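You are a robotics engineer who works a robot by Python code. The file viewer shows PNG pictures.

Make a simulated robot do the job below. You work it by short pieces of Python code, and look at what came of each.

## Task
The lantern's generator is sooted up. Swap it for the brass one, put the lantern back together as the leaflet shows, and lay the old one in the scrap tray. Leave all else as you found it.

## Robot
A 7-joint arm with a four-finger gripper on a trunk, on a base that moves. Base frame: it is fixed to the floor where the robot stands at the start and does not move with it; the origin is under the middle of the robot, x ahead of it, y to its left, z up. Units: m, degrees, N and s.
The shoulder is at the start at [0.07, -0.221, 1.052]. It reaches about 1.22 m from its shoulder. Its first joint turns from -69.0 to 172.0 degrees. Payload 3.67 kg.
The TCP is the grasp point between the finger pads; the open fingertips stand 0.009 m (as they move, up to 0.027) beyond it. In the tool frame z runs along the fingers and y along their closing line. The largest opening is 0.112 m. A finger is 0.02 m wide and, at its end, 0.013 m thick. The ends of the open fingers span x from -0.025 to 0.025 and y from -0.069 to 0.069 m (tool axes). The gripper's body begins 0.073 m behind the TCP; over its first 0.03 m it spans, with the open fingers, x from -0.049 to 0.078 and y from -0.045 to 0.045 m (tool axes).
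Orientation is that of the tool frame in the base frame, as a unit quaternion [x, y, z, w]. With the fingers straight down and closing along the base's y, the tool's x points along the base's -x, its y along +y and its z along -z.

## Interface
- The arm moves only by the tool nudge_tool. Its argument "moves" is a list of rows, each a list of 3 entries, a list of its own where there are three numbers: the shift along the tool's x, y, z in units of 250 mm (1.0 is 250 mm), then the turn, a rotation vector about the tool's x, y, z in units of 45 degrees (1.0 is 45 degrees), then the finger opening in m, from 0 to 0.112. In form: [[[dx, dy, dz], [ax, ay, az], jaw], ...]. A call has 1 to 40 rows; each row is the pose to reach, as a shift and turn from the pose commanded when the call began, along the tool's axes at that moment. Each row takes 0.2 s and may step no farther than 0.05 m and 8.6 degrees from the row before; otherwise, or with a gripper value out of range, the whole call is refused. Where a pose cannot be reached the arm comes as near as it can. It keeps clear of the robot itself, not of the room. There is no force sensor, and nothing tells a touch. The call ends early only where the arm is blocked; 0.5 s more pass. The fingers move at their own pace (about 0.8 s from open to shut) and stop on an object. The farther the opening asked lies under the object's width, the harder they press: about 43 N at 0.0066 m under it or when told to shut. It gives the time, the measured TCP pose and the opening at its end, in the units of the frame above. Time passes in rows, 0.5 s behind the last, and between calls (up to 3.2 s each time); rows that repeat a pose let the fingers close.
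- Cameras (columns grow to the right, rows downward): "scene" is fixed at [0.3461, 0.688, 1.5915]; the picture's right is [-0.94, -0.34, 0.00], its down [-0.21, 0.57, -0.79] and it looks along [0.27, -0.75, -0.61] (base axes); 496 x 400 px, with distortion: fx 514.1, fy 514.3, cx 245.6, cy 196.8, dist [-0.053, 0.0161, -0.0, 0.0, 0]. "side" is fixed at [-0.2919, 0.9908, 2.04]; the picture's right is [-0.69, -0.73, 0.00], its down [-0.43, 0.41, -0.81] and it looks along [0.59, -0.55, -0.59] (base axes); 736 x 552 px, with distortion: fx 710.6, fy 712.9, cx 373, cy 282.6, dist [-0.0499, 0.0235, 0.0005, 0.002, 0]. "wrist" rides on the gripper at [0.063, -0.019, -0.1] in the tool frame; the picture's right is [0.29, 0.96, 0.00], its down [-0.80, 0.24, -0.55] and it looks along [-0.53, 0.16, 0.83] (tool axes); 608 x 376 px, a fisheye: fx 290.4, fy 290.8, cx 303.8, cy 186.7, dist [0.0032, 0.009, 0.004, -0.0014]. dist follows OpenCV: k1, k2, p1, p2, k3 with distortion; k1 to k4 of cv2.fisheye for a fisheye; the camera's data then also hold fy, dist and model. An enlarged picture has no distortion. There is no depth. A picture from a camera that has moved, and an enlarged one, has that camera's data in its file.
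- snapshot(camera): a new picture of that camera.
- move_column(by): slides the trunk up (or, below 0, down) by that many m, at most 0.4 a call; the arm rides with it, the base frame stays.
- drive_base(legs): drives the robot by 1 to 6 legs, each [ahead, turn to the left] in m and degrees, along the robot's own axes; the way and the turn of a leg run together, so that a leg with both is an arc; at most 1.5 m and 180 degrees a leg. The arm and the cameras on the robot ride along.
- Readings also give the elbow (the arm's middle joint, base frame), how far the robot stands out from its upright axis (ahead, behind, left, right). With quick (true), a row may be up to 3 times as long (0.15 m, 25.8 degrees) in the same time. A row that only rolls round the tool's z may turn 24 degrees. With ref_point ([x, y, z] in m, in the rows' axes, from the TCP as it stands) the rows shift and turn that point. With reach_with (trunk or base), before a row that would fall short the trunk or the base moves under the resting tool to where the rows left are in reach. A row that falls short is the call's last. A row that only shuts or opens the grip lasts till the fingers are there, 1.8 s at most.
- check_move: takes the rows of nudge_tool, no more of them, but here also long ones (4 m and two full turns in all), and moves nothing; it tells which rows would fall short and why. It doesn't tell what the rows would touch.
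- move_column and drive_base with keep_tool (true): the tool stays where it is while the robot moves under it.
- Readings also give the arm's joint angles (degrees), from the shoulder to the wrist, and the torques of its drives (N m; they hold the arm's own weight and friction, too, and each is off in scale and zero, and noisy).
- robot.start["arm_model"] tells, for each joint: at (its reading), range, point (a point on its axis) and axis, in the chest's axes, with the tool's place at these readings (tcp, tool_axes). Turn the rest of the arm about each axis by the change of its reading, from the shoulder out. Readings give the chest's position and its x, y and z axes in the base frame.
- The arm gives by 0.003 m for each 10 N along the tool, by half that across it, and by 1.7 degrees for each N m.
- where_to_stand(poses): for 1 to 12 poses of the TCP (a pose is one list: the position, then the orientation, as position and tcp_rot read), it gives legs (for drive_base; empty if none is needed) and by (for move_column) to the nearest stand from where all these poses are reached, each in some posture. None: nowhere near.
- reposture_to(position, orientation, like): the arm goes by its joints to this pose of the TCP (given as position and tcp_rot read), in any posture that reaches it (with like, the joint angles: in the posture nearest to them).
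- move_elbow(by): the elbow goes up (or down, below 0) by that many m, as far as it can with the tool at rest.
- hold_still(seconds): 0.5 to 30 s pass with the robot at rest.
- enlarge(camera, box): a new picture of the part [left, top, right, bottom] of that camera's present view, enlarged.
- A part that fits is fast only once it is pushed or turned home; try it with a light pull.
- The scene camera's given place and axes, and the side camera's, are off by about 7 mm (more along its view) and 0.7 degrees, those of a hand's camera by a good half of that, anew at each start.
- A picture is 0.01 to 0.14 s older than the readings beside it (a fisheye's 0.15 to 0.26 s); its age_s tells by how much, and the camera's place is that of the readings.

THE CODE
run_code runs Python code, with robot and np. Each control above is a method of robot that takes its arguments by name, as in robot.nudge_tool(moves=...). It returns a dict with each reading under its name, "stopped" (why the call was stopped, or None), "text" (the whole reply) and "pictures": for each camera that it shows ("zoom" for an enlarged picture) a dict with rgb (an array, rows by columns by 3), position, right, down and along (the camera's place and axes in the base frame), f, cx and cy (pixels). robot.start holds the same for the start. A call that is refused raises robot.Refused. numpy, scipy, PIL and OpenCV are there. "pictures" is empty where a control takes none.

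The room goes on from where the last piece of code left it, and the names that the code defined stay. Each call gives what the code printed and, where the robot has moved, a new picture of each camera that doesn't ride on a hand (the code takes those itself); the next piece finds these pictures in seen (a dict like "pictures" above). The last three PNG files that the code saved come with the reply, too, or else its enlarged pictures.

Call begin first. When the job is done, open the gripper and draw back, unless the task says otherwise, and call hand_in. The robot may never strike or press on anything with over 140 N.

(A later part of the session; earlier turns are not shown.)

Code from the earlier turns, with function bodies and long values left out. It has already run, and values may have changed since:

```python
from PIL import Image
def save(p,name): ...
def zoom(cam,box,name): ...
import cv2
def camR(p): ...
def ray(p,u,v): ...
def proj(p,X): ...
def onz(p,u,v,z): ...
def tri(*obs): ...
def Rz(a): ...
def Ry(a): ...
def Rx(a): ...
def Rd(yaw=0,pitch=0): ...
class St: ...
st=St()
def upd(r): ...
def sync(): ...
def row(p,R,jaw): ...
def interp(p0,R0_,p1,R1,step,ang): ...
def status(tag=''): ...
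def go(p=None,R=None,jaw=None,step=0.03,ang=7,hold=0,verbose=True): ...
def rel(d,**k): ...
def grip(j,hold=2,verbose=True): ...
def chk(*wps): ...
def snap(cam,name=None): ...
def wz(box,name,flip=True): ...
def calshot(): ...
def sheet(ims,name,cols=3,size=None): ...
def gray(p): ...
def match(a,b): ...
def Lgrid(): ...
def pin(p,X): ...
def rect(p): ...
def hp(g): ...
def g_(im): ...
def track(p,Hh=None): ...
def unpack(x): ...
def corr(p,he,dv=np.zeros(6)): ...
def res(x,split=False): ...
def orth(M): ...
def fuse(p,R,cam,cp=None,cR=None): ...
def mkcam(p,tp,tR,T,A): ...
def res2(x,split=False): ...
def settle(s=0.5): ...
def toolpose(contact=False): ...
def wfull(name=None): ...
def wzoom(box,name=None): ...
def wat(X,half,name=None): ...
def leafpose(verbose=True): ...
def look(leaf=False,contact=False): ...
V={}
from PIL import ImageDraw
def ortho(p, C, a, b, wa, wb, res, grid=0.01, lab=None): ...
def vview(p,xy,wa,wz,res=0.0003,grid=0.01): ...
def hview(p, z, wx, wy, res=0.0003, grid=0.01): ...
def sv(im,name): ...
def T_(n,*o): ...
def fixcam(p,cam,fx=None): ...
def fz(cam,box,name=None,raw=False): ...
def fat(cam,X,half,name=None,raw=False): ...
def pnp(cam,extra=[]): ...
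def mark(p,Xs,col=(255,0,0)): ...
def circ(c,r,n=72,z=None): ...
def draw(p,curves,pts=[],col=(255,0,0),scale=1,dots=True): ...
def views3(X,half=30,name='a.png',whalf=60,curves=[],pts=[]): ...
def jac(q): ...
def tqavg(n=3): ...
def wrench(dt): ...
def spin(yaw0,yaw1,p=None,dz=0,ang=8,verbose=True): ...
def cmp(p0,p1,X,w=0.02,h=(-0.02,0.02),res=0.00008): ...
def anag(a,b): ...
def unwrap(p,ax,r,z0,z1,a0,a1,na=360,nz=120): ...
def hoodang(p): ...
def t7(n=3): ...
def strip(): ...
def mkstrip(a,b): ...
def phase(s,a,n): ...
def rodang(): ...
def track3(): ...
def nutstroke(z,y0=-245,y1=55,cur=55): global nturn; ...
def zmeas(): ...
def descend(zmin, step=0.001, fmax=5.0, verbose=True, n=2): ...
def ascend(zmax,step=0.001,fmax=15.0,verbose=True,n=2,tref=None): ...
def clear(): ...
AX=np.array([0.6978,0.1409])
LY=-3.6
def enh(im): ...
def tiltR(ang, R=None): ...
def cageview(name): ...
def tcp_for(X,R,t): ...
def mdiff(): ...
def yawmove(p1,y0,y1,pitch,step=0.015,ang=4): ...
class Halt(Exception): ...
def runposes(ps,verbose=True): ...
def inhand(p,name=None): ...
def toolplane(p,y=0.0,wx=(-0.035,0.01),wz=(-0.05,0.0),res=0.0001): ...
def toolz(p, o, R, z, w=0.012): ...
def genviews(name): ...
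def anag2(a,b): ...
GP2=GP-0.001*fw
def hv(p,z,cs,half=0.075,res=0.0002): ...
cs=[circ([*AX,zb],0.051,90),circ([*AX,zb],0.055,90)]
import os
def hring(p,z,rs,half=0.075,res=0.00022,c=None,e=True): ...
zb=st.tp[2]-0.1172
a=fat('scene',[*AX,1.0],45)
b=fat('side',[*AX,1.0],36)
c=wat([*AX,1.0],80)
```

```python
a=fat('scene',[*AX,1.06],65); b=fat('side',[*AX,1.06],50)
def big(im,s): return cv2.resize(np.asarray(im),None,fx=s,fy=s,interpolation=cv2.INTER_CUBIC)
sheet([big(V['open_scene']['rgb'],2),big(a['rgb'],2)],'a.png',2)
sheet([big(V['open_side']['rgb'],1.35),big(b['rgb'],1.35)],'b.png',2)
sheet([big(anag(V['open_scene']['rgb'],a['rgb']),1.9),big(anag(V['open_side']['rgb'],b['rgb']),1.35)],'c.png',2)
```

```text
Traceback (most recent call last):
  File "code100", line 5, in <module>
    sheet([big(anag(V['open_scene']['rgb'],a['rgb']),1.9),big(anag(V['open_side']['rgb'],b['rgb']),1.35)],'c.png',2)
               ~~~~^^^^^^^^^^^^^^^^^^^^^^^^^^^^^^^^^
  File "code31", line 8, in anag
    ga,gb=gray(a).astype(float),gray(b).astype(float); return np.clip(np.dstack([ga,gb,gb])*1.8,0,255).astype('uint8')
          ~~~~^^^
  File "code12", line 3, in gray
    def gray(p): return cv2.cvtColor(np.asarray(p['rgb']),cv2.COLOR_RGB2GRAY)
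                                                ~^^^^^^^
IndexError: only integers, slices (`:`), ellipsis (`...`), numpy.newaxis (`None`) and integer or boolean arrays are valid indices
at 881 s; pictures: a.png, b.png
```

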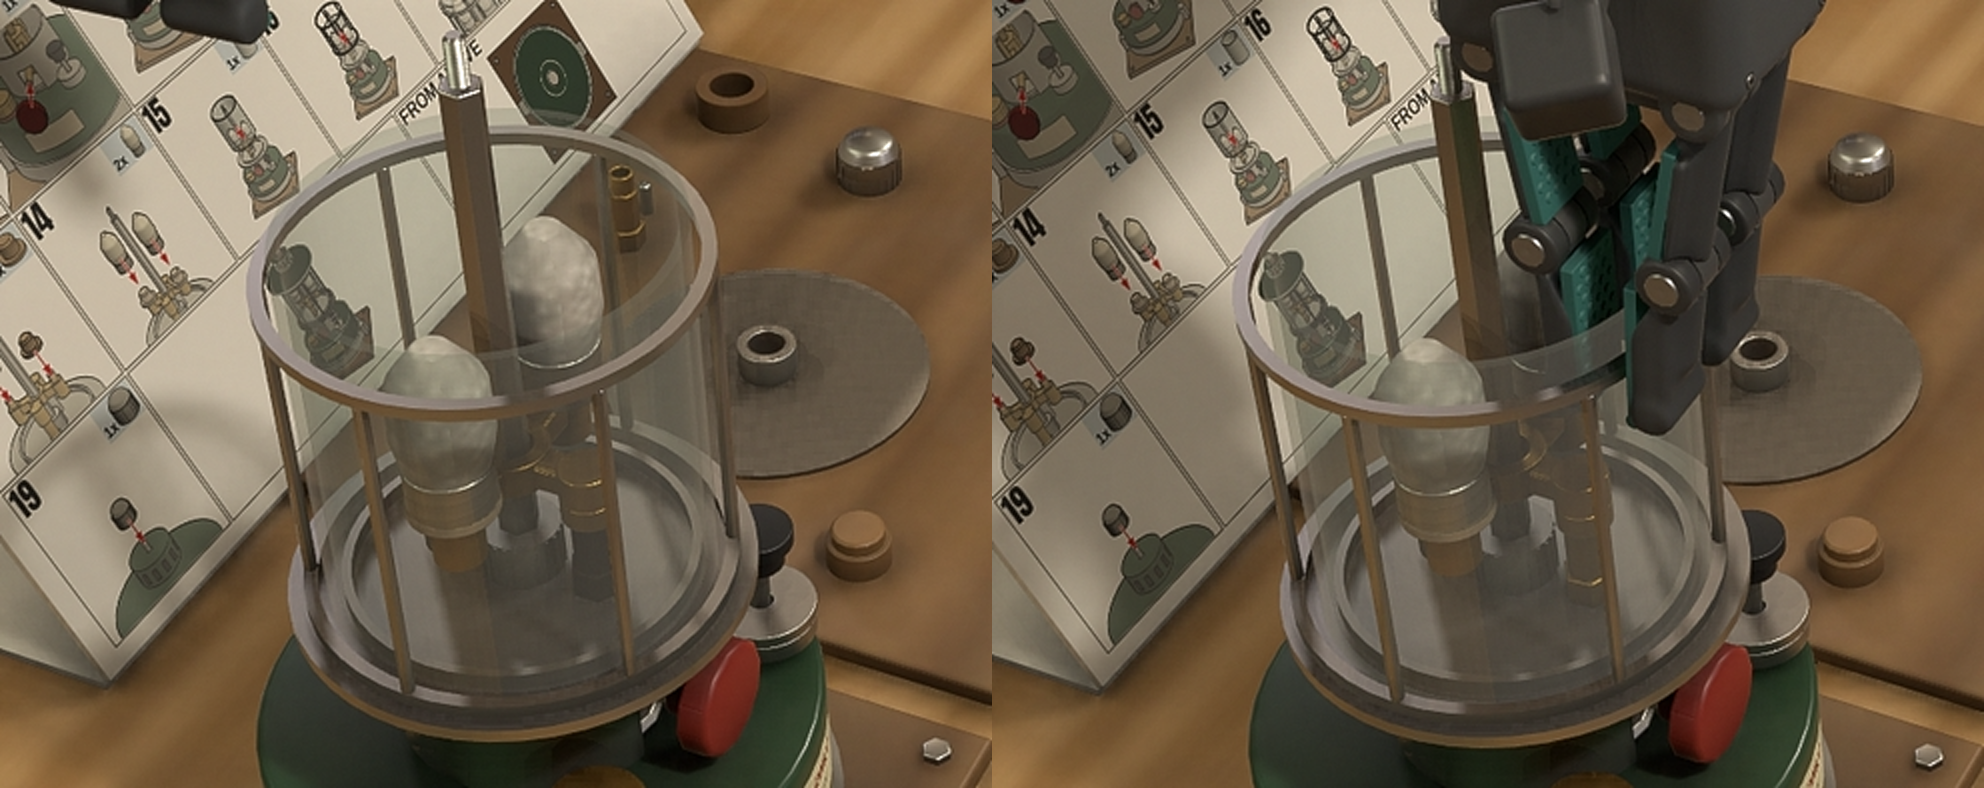

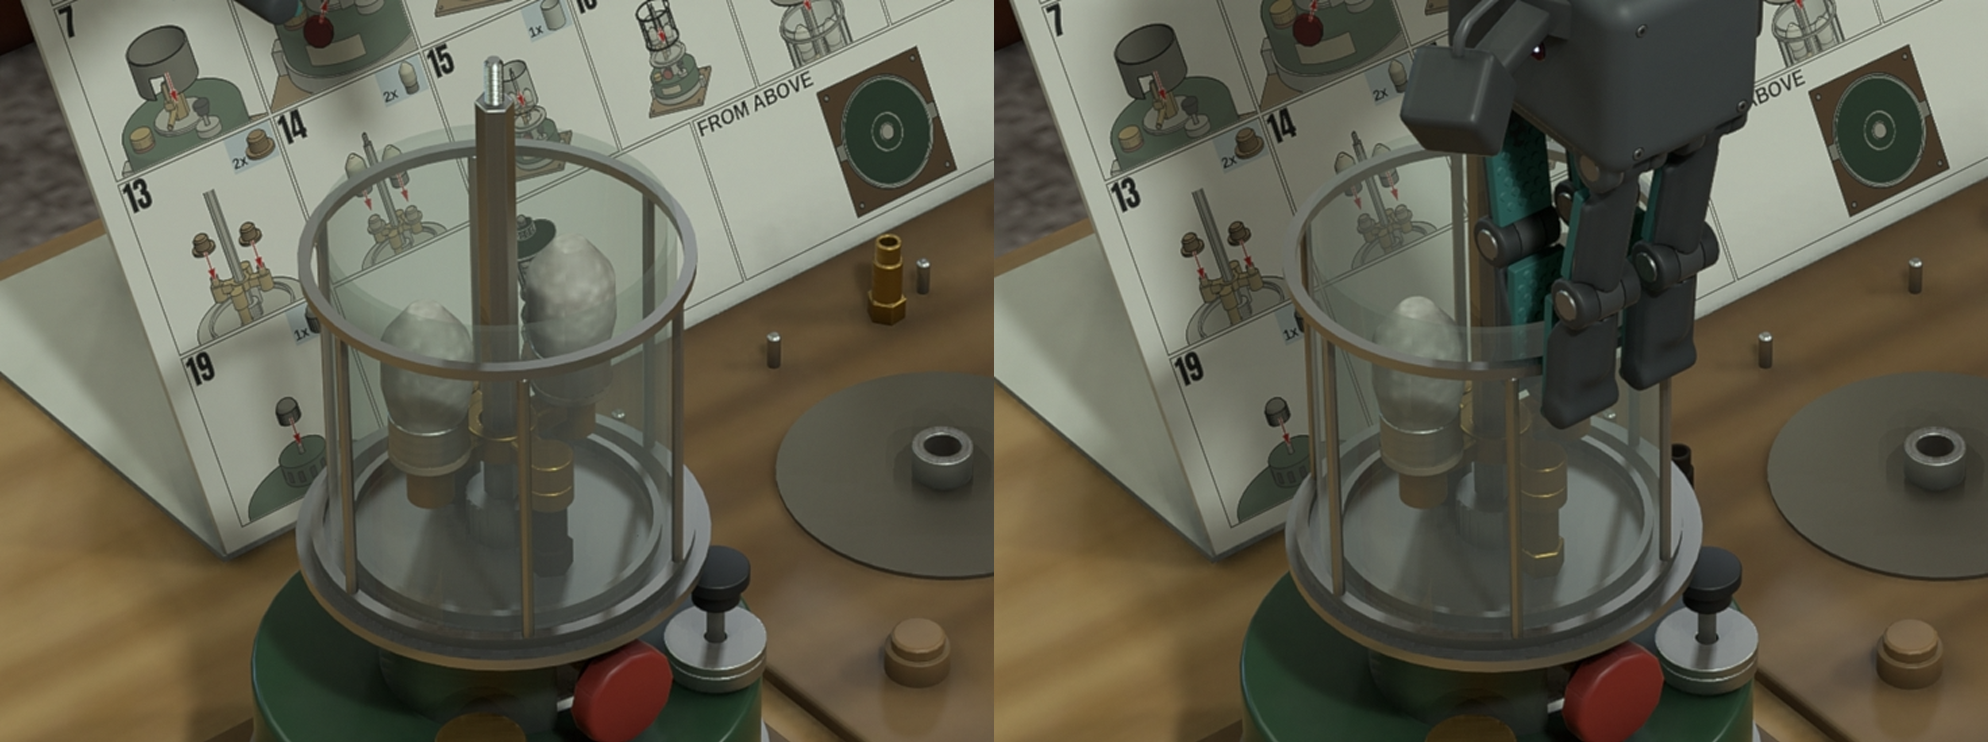

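```python
def align(ref,new):
    # warp ref onto new by matched background features
    s=cv2.SIFT_create(3000); ga,gb=gray(ref),gray(new)
    ka,da=s.detectAndCompute(ga,None); kb,db=s.detectAndCompute(gb,None)
    m=[x for x,y in cv2.BFMatcher().knnMatch(da,db,k=2) if x.distance<0.7*y.distance]
    A=np.float32([ka[x.queryIdx].pt for x in m]); B=np.float32([kb[x.trainIdx].pt for x in m])
    M,inl=cv2.estimateAffinePartial2D(A,B,ransacReprojThreshold=0.6)
    out=dict(new); out['rgb']=cv2.warpAffine(np.asarray(ref['rgb']),M,gb.shape[::-1],flags=cv2.INTER_CUBIC)
    print('align',int(inl.sum()),len(m),np.round(M.ravel(),3)); return out
oa=align(V['open_scene'],a); ob=align(V['open_side'],b)
sv(big(anag(oa,a)[30:,100:420],3),'a.png'); sv(big(anag(ob,b)[40:,170:570],2.3),'b.png')
```

```text
align 117 167 [ 1.     0.    -0.009 -0.     1.     3.05 ]
align 171 237 [ 1.005  0.    -4.654 -0.     1.005 -1.389]
at 881 s; pictures: a.png, b.png
```

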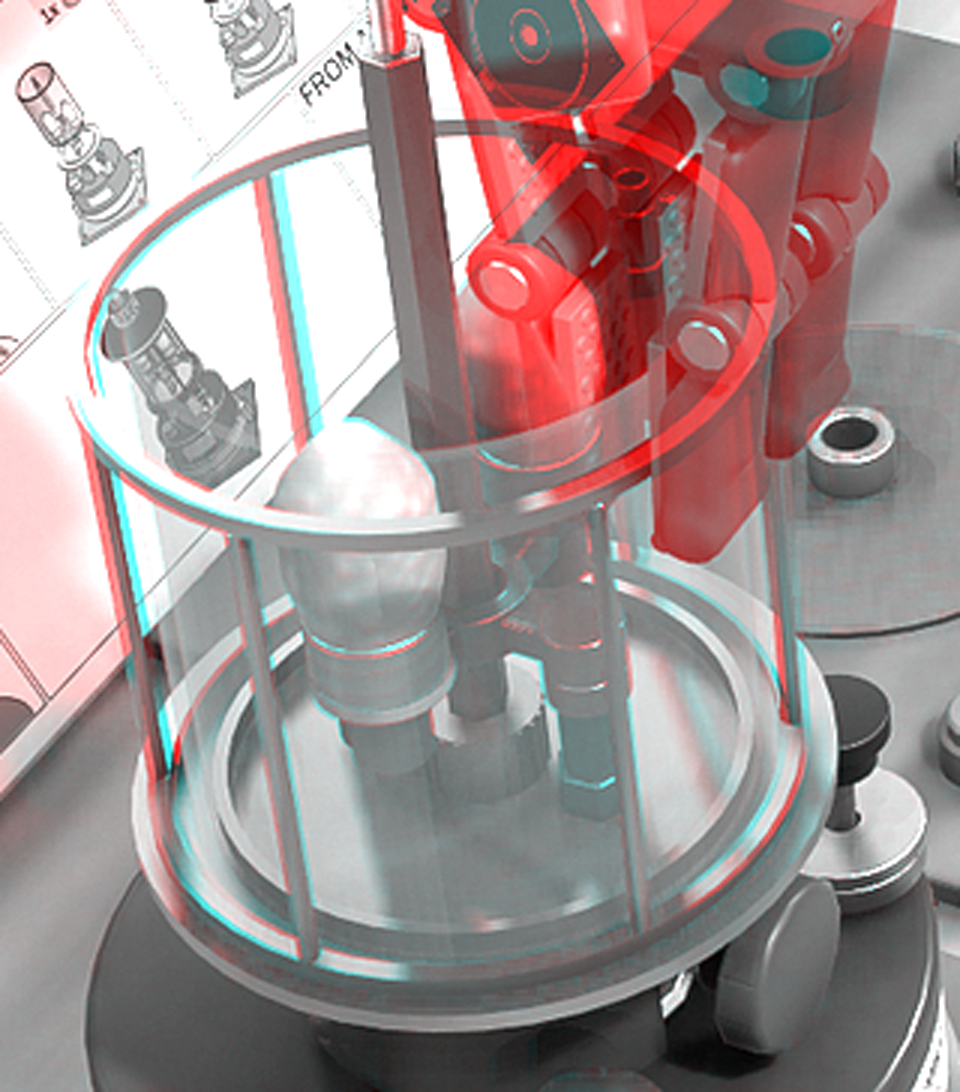

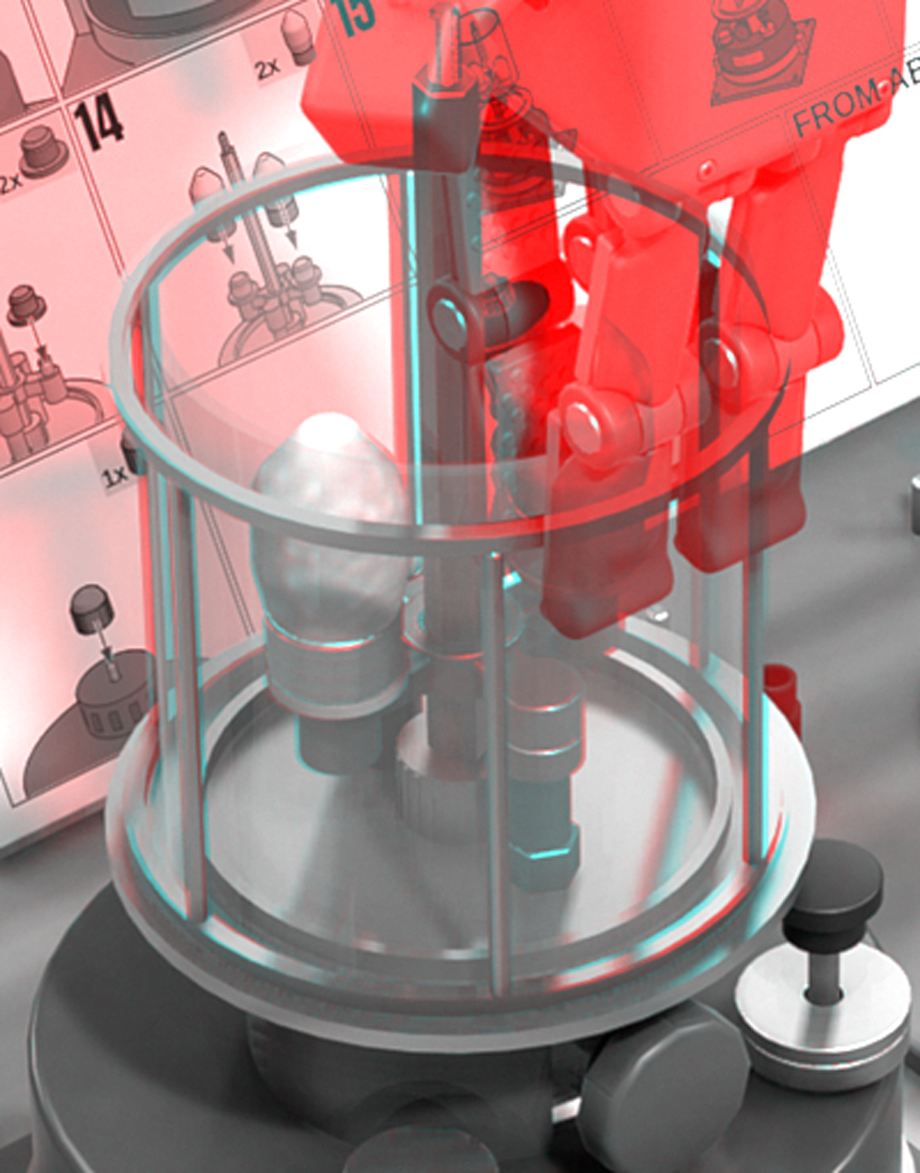

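```python
go([*GP2,1.115],step=0.003)
grip(0.016,hold=1); grip(0.026,hold=1)
go([*GP2,1.16],step=0.008)
go([GP2[0]-0.005,GP2[1],1.24],step=0.02)
a=fat('scene',[*AX,1.06],65); b=fat('side',[*AX,1.06],50)
oa=align(V['open_scene'],a); ob=align(V['open_side'],b)
sv(big(anag(oa,a)[30:,100:420],3),'a.png'); sv(big(anag(ob,b)[40:,170:570],2.3),'b.png')
w=look(); c=wat([*AX,1.06],110); sv(big(c['rgb'],1.5),'c.png')
```

```text
p [0.6458 0.1449 1.116 ] err mm [0.8 0.7 1. ] rot err [0.17 0.47 0.04] open 0.0114 q [126.7  10.4  62.7 101.9 122.1  66.8 -10.1] tq [46.14  9.8  17.89 -7.73  0.24 -0.18 -0.08] t 883.2
 p [0.6458 0.1447 1.1158] err mm [0.8 0.5 0.8] rot err [-0.26 -0.25  0.11] open 0.0156 q [127.   10.2  62.5 102.1 121.6  66.6  -9.7] tq [45.69  8.39 17.91 -7.78  0.43 -0.29 -0.07] t 884.0
 p [0.645  0.1431 1.1153] err mm [-0.  -1.1  0.3] rot err [-0.26 -0.25  0.11] open 0.0256 q [127.   10.2  62.6 102.1 121.7  66.7  -9.8] tq [44.81  8.9  17.53 -7.51  0.52 -0.22 -0.19] t 884.9
 p [0.6451 0.1441 1.1597] err mm [ 0.1 -0.1 -0.3] rot err [-0.26 -0.25  0.11] open 0.0256 q [129.   11.   64.7 100.5 124.1  70.2 -11.3] tq [44.81  8.46 16.77 -8.76  0.67 -0.3  -0.09] t 886.5
 p [0.6391 0.1456 1.2408] err mm [-0.9  1.4  0.8] rot err [-0.18 -0.33  0.11] open 0.0256 q [132.8  11.9  68.1  97.3 128.5  76.3 -13.7] tq [42.74  9.26 17.1  -9.    0.58 -0.18 -0.17] t 888.0
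align 138 216 [ 1.    -0.     0.059  0.     1.     3.085]
align 254 337 [ 1.005  0.    -4.659 -0.     1.005 -1.344]
at 888 s; pictures: scene, side, a.png, b.png, c.png
```

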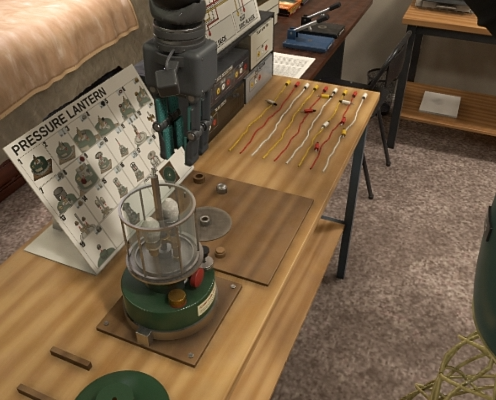

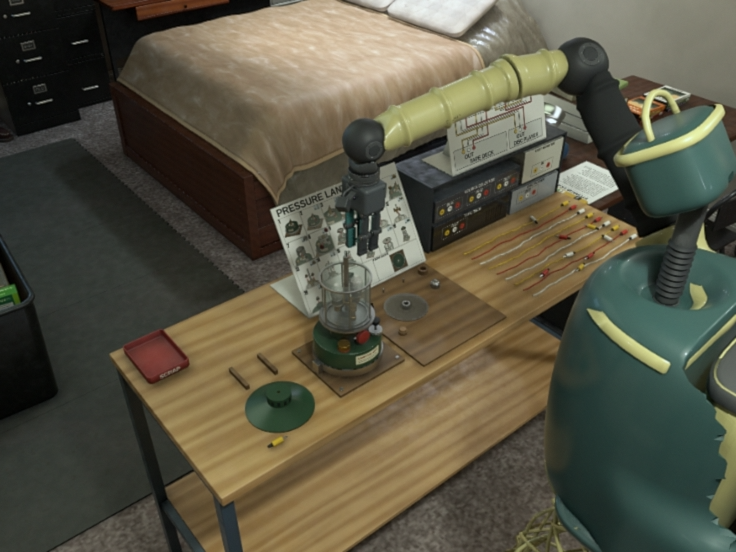

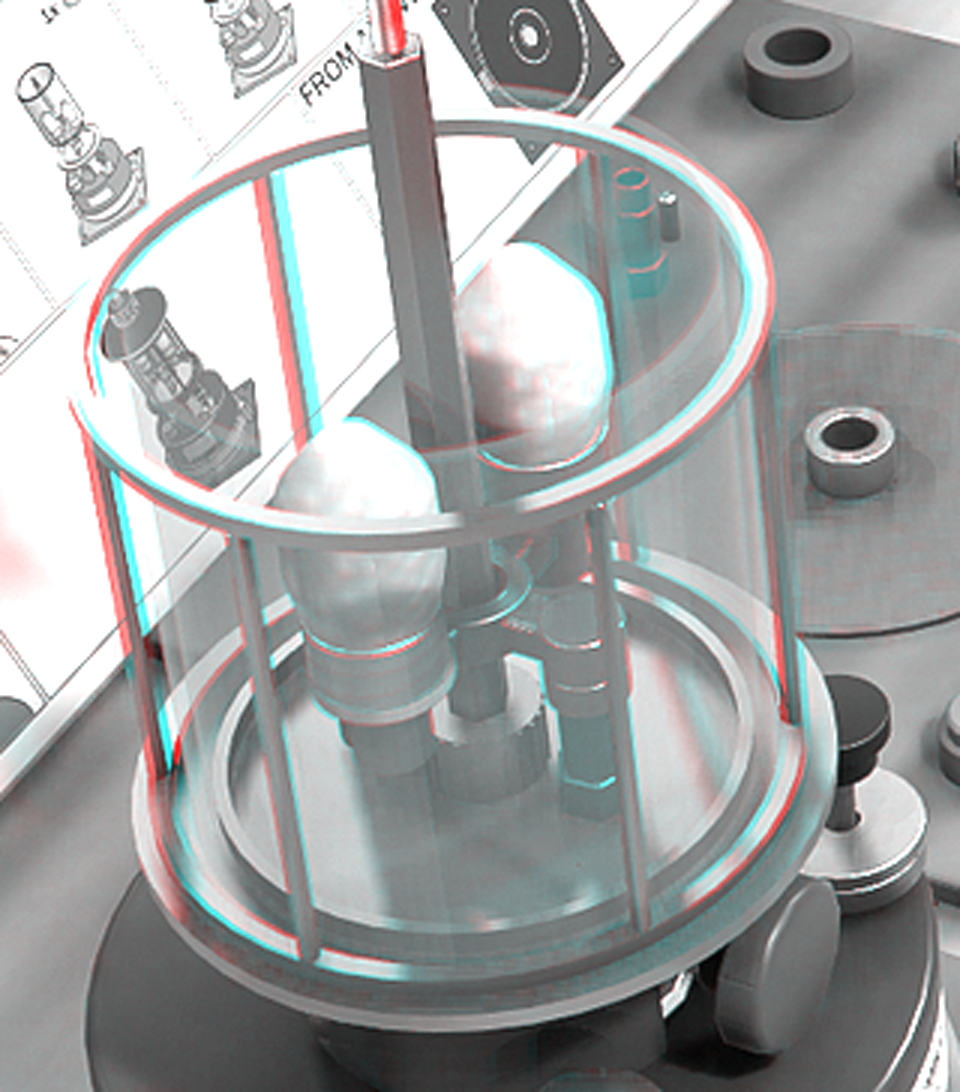

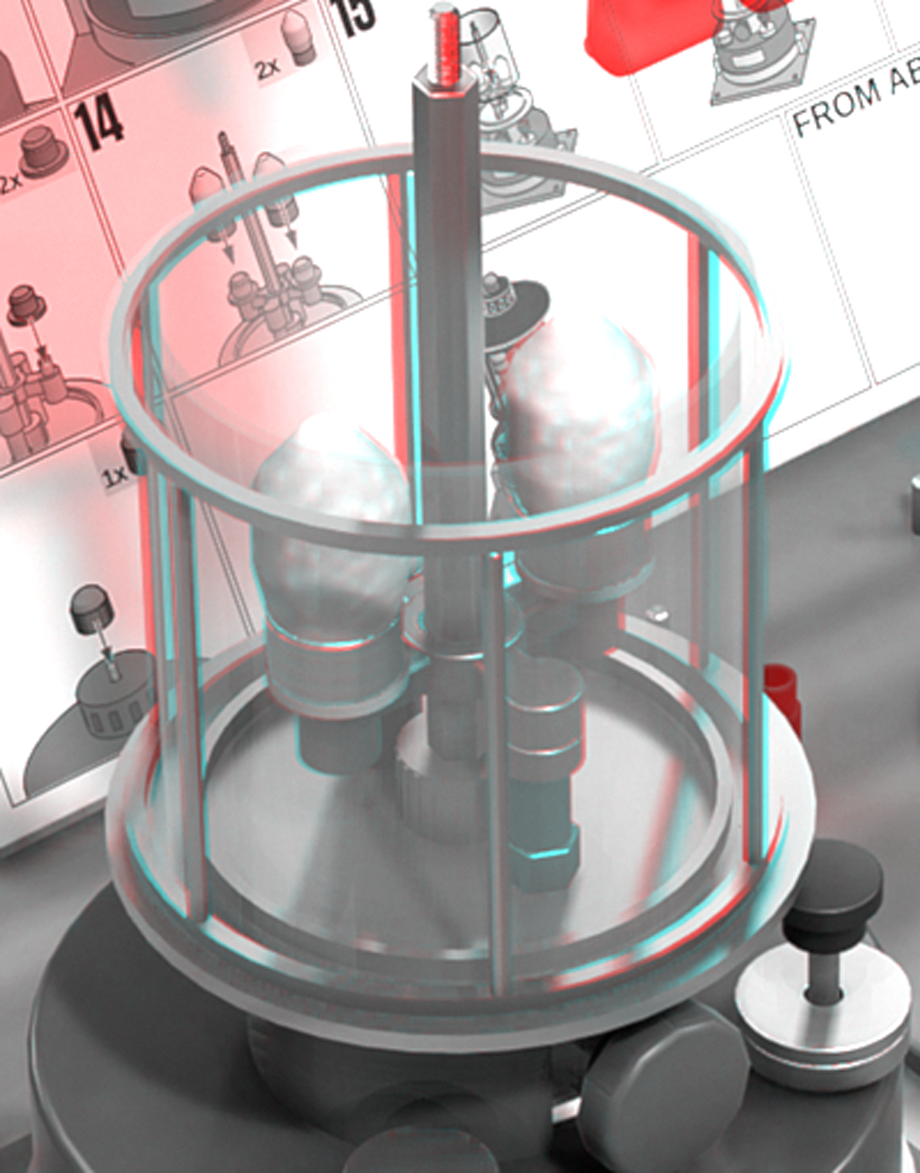

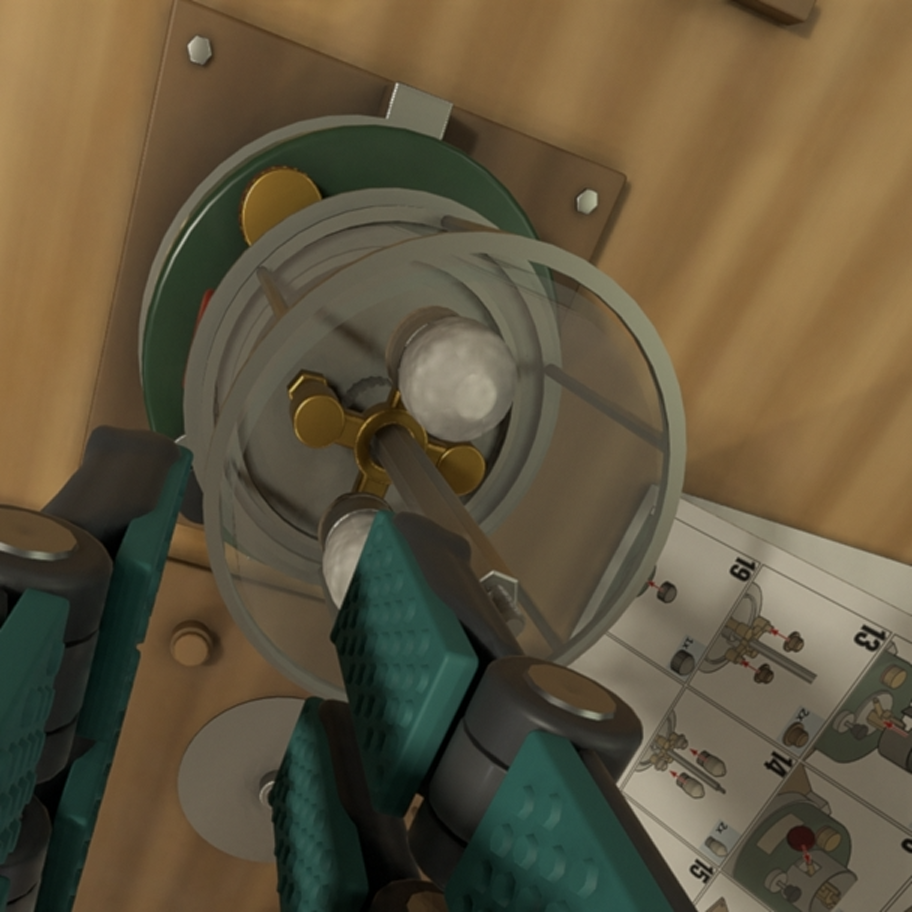

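```python
go(jaw=0.08,hold=2,verbose=False)
Rq=Rd(LY-90)
camoff=Rq@np.array([0.063,-0.019,-0.1]); print(camoff)
pt=np.array([AX[0]-camoff[0]+0.0,AX[1]-camoff[1]+0.03,1.235]); print(pt)
print(chk((pt,Rq)))
go(pt,Rq,step=0.02)
w=look(); c=wat([*AX,1.105],105); V['cage_top1']=c
sheet([hring(c,1.105,[0.057,0.061],half=0.07,res=0.00015),hring(c,1.115,[0.051,0.055],half=0.07,res=0.00015)],'a.png',2)
print(V['in_top']['position'])
sv(hring(V['in_top'],1.105,[0.057,0.061],half=0.07,res=0.00015),'b.png')
```

```text
[-0.015   0.0641  0.1   ]
[0.7128 0.1068 1.235 ]
every row is in reach
None
 p [0.7127 0.1068 1.2347] err mm [-0.1 -0.  -0.3] rot err [-0.  -0.   0.2] open 0.0797 q [128.5  13.5  66.6  89.2 128.1  80.4 -22.2] tq [47.76  6.67 17.67 -7.8   0.58 -0.42 -0.16] t 891.1
[0.667  0.14   1.3334]
at 892 s; pictures: scene, side, a.png, b.png
```

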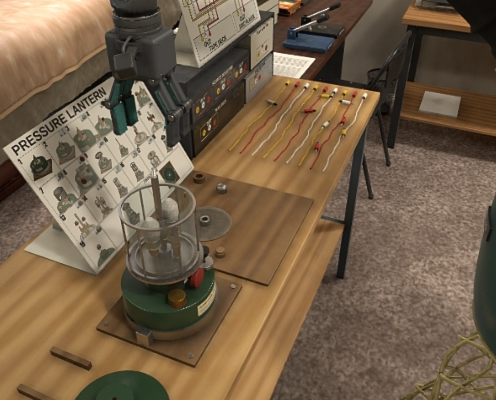

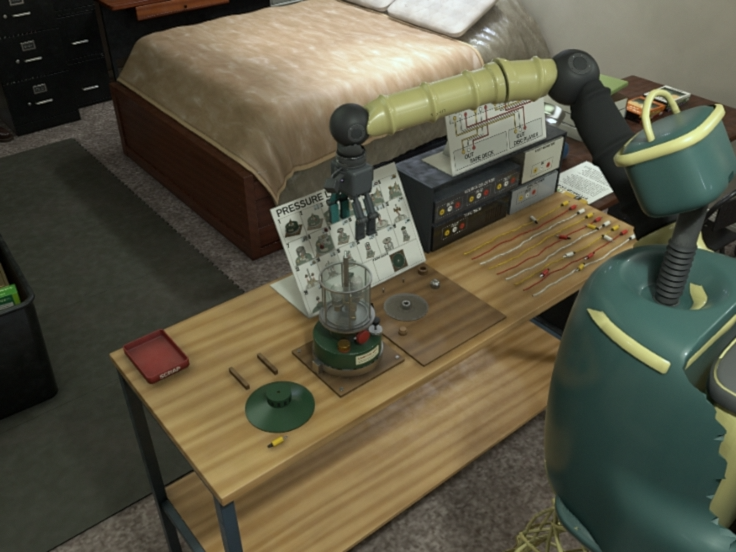

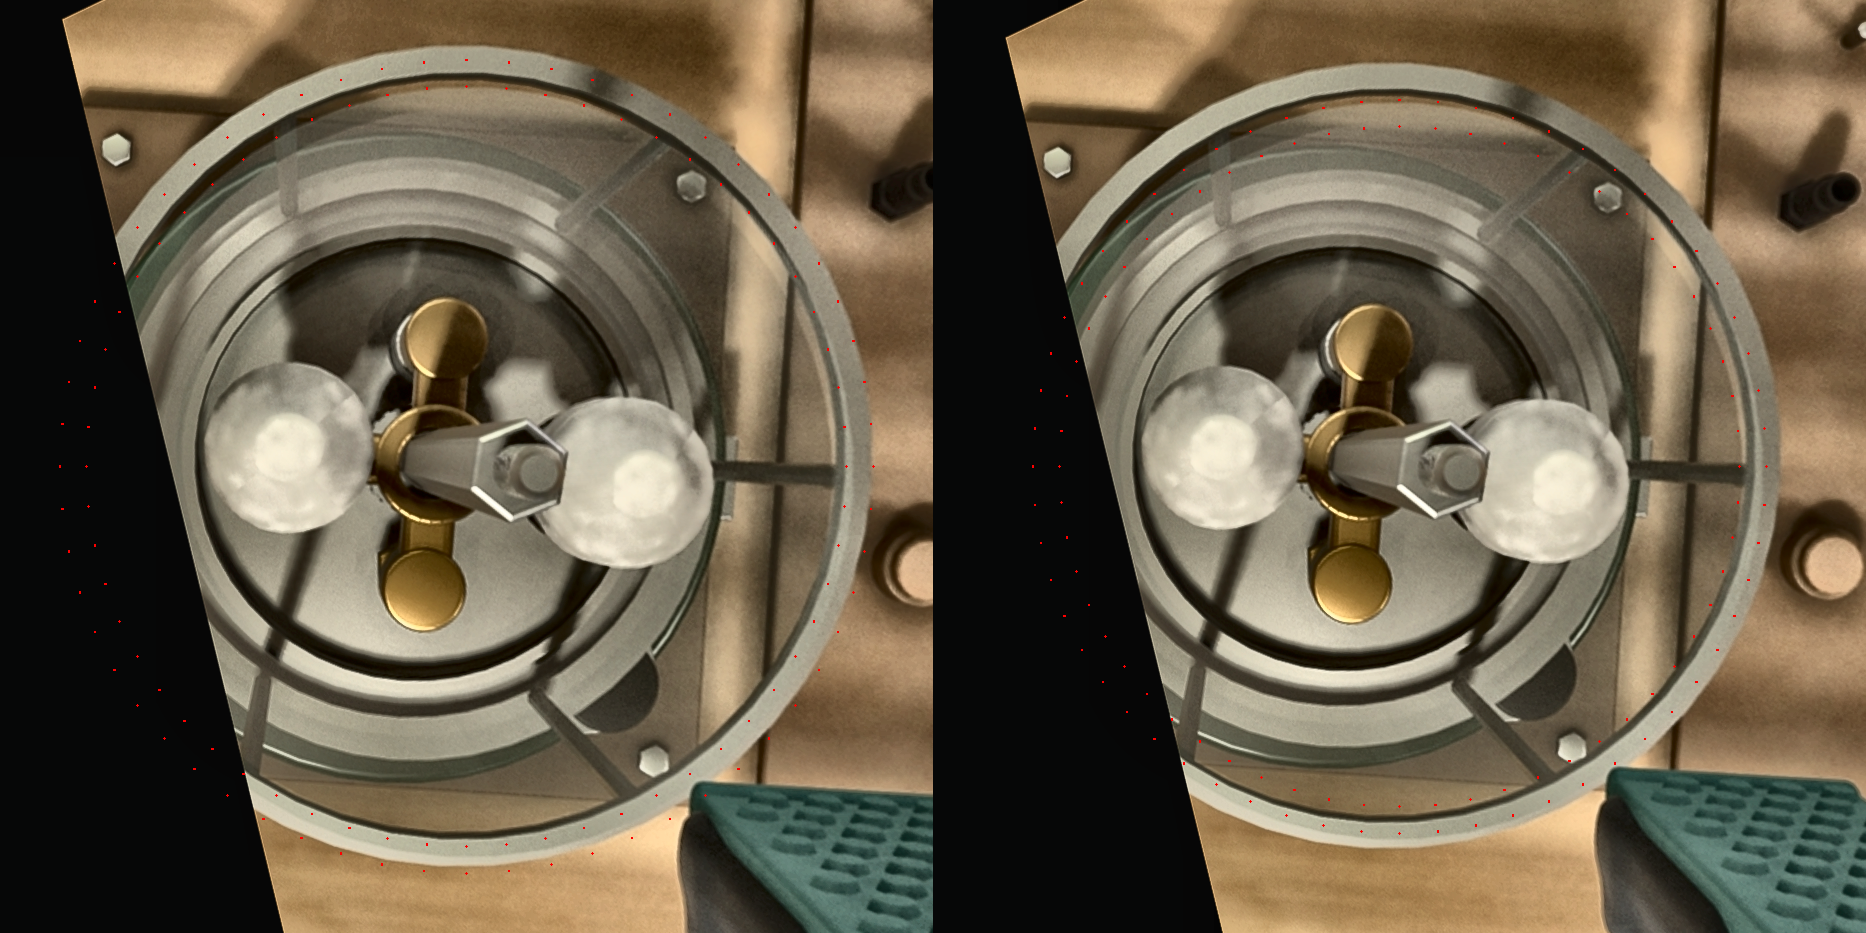

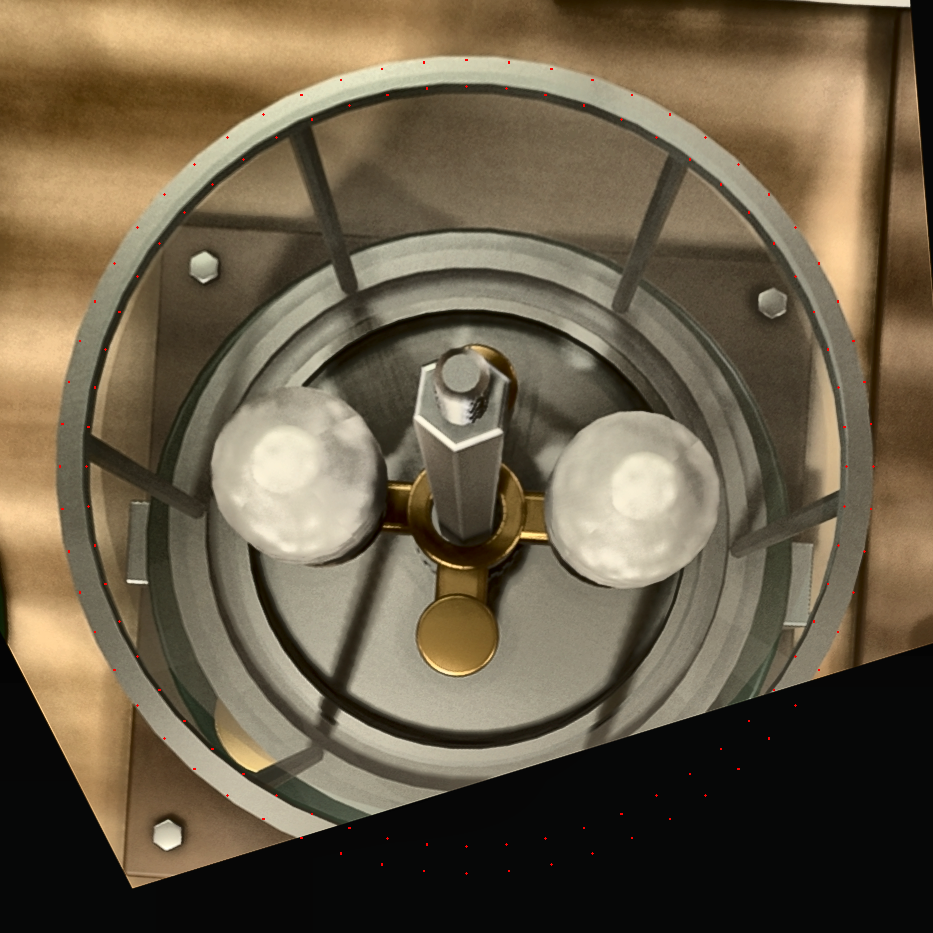

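```python
UA=8.0; uu=np.array([np.cos(np.radians(UA)),np.sin(np.radians(UA))]); Ru=Rd(UA-90)
print(Ru[:,1])
def cp_(r,z): return np.r_[np.array(AX)+r*uu,z]
chk((cp_(0.053,1.235),Ru),(cp_(0.053,1.12),Ru))
go(cp_(0.053,1.235),Ru,jaw=0.026,step=0.02)
go(cp_(0.053,1.15),step=0.012)
w=look(); print(st.tp, (st.tp[:2]-AX)@uu)
views3(cp_(0.053,1.12),34,'a.png',whalf=90)
```

```text
[0.9903 0.1392 0.    ]
every row is in reach
 p [0.7503 0.1493 1.2349] err mm [ 0.   1.  -0.1] rot err [ 0.01 -0.16  0.19] open 0.0258 q [124.6   8.5  68.9  80.  126.5  83.2 -35.2] tq [49.08  9.34 18.23 -7.6   0.63 -0.24 -0.11] t 893.0
 p [0.7511 0.147  1.1498] err mm [ 0.8 -1.3 -0.2] rot err [ 0.01 -0.16  0.11] open 0.0258 q [121.1   8.5  65.6  84.2 123.5  76.6 -33.2] tq [51.14  8.97 19.49 -7.86  0.52 -0.3  -0.1 ] t 895.0
[0.7512 0.1478 1.1495] 0.05379576620229596
at 896 s; pictures: scene, side, a.png
```

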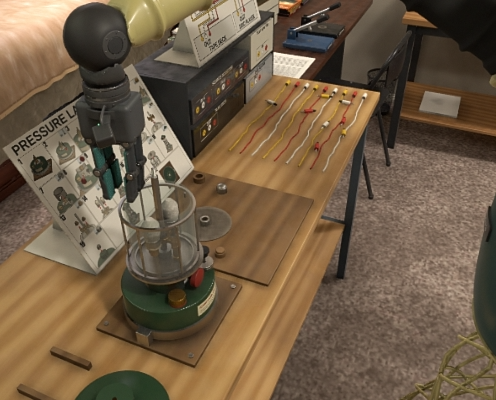

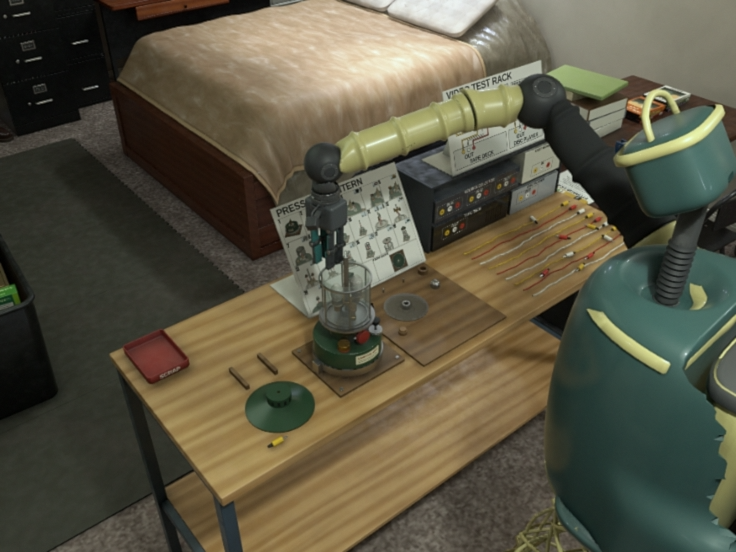

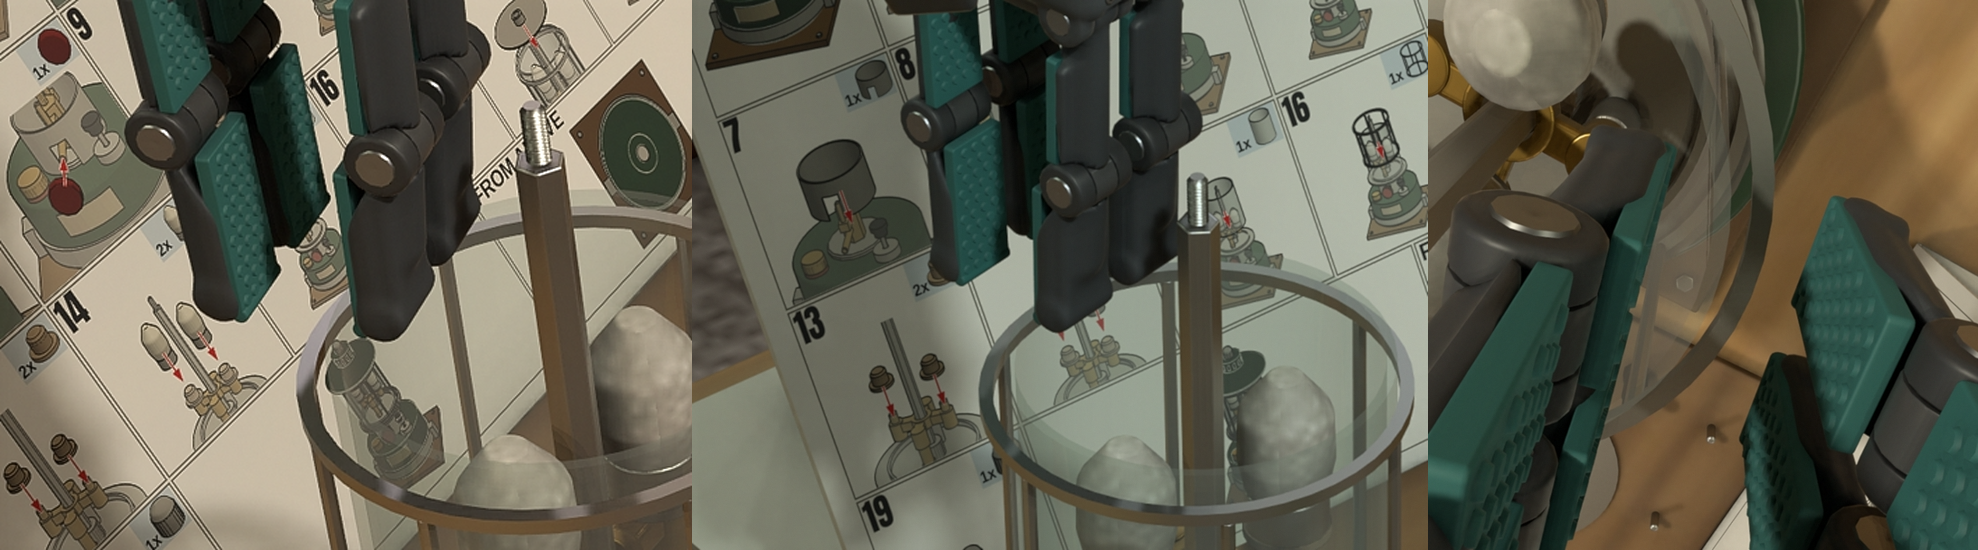

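```python
go(cp_(0.0525,1.143),step=0.005,verbose=False)
descend(1.119,step=0.004,fmax=4)
def barshift(p,ref,ang,z,c=AX):
    # lateral shift (mm) of a cage bar between ref and p, across the view direction
    X=np.r_[np.array(c)+0.059*np.array([np.cos(np.radians(ang)),np.sin(np.radians(ang))]),z]
    out=[]
    for q in (ref,p):
        im=vview(q,X[:2],(-0.007,0.007),(z-0.006,z+0.006),0.0001,0)
        g=cv2.cvtColor(im,cv2.COLOR_RGB2GRAY).astype(float).mean(0); out.append(np.gradient(cv2.GaussianBlur(g[None],(0,0),2)[0]))
    cc=[np.dot(out[0][30:-30],out[1][30+k:len(out[1])-30+k]) for k in range(-29,30)]
    return (np.argmax(cc)-29)*0.1
def cagestate():
    a=fat('scene',[*AX,1.06],65); b=fat('side',[*AX,1.06],50)
    print('scene',[[round(barshift(a,oa,an,z),1) for an in (86.4,146.4)] for z in (1.02,1.08)],'side',[[round(barshift(b,ob,an,z),1) for an in (86.4,146.4,206.4)] for z in (1.02,1.08)])
    return a,b
cagestate()
grip(0.021,hold=1); cagestate()
for r in (0.0517,0.051):
    go(cp_(r,1.119),verbose=False); look(); print(r,(st.tp[:2]-AX)@uu,st.open); a,b=cagestate()
sv(big(anag(oa,a)[30:,100:420],3),'a.png'); sv(big(anag(ob,b)[40:,170:570],2.3),'b.png')
```

```text
no contact 1139.0:z1139.5 F-0.6 | 1135.0:z1135.1 F-0.0 | 1131.0:z1130.2 F-0.4 | 1127.0:z1126.2 F0.6 | 1123.0:z1122.3 F-0.1 | 1119.0:z1118.6 F0.3 [0.7494 0.1489 1.1178]
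scene [[np.float64(-0.7), np.float64(-0.5)], [np.float64(-0.7), np.float64(-0.5)]] side [[np.float64(-0.8), np.float64(-0.4), np.float64(-1.1)], [np.float64(-0.9), np.float64(-0.5), np.float64(-1.1)]]
 p [0.75   0.1488 1.1184] err mm [ 0.2  0.6 -0.6] rot err [ 0.09 -0.08  0.11] open 0.0209 q [119.6   8.5  64.7  85.4 122.   74.5 -32.2] tq [51.33  8.5  18.4  -7.47  0.59 -0.27 -0.13] t 904.1
scene [[np.float64(-0.7), np.float64(-0.5)], [np.float64(-0.7), np.float64(-0.5)]] side [[np.float64(-0.8), np.float64(-0.4), np.float64(-1.1)], [np.float64(-0.9), np.float64(-0.5), np.float64(-1.1)]]
0.0517 0.05202655709267004 0.0209
scene [[np.float64(-0.7), np.float64(-0.5)], [np.float64(-0.7), np.float64(-0.5)]] side [[np.float64(-0.8), np.float64(-0.4), np.float64(-1.1)], [np.float64(-0.9), np.float64(-0.5), np.float64(-1.1)]]
0.051 0.050945397369153746 0.0209
scene [[np.float64(-0.4), np.float64(-0.3)], [np.float64(-0.4), np.float64(-0.2)]] side [[np.float64(-0.6), np.float64(-0.2), np.float64(-0.8)], [np.float64(-0.8), np.float64(-0.3), np.float64(-0.9)]]
at 906 s; pictures: scene, side, a.png, b.png
```

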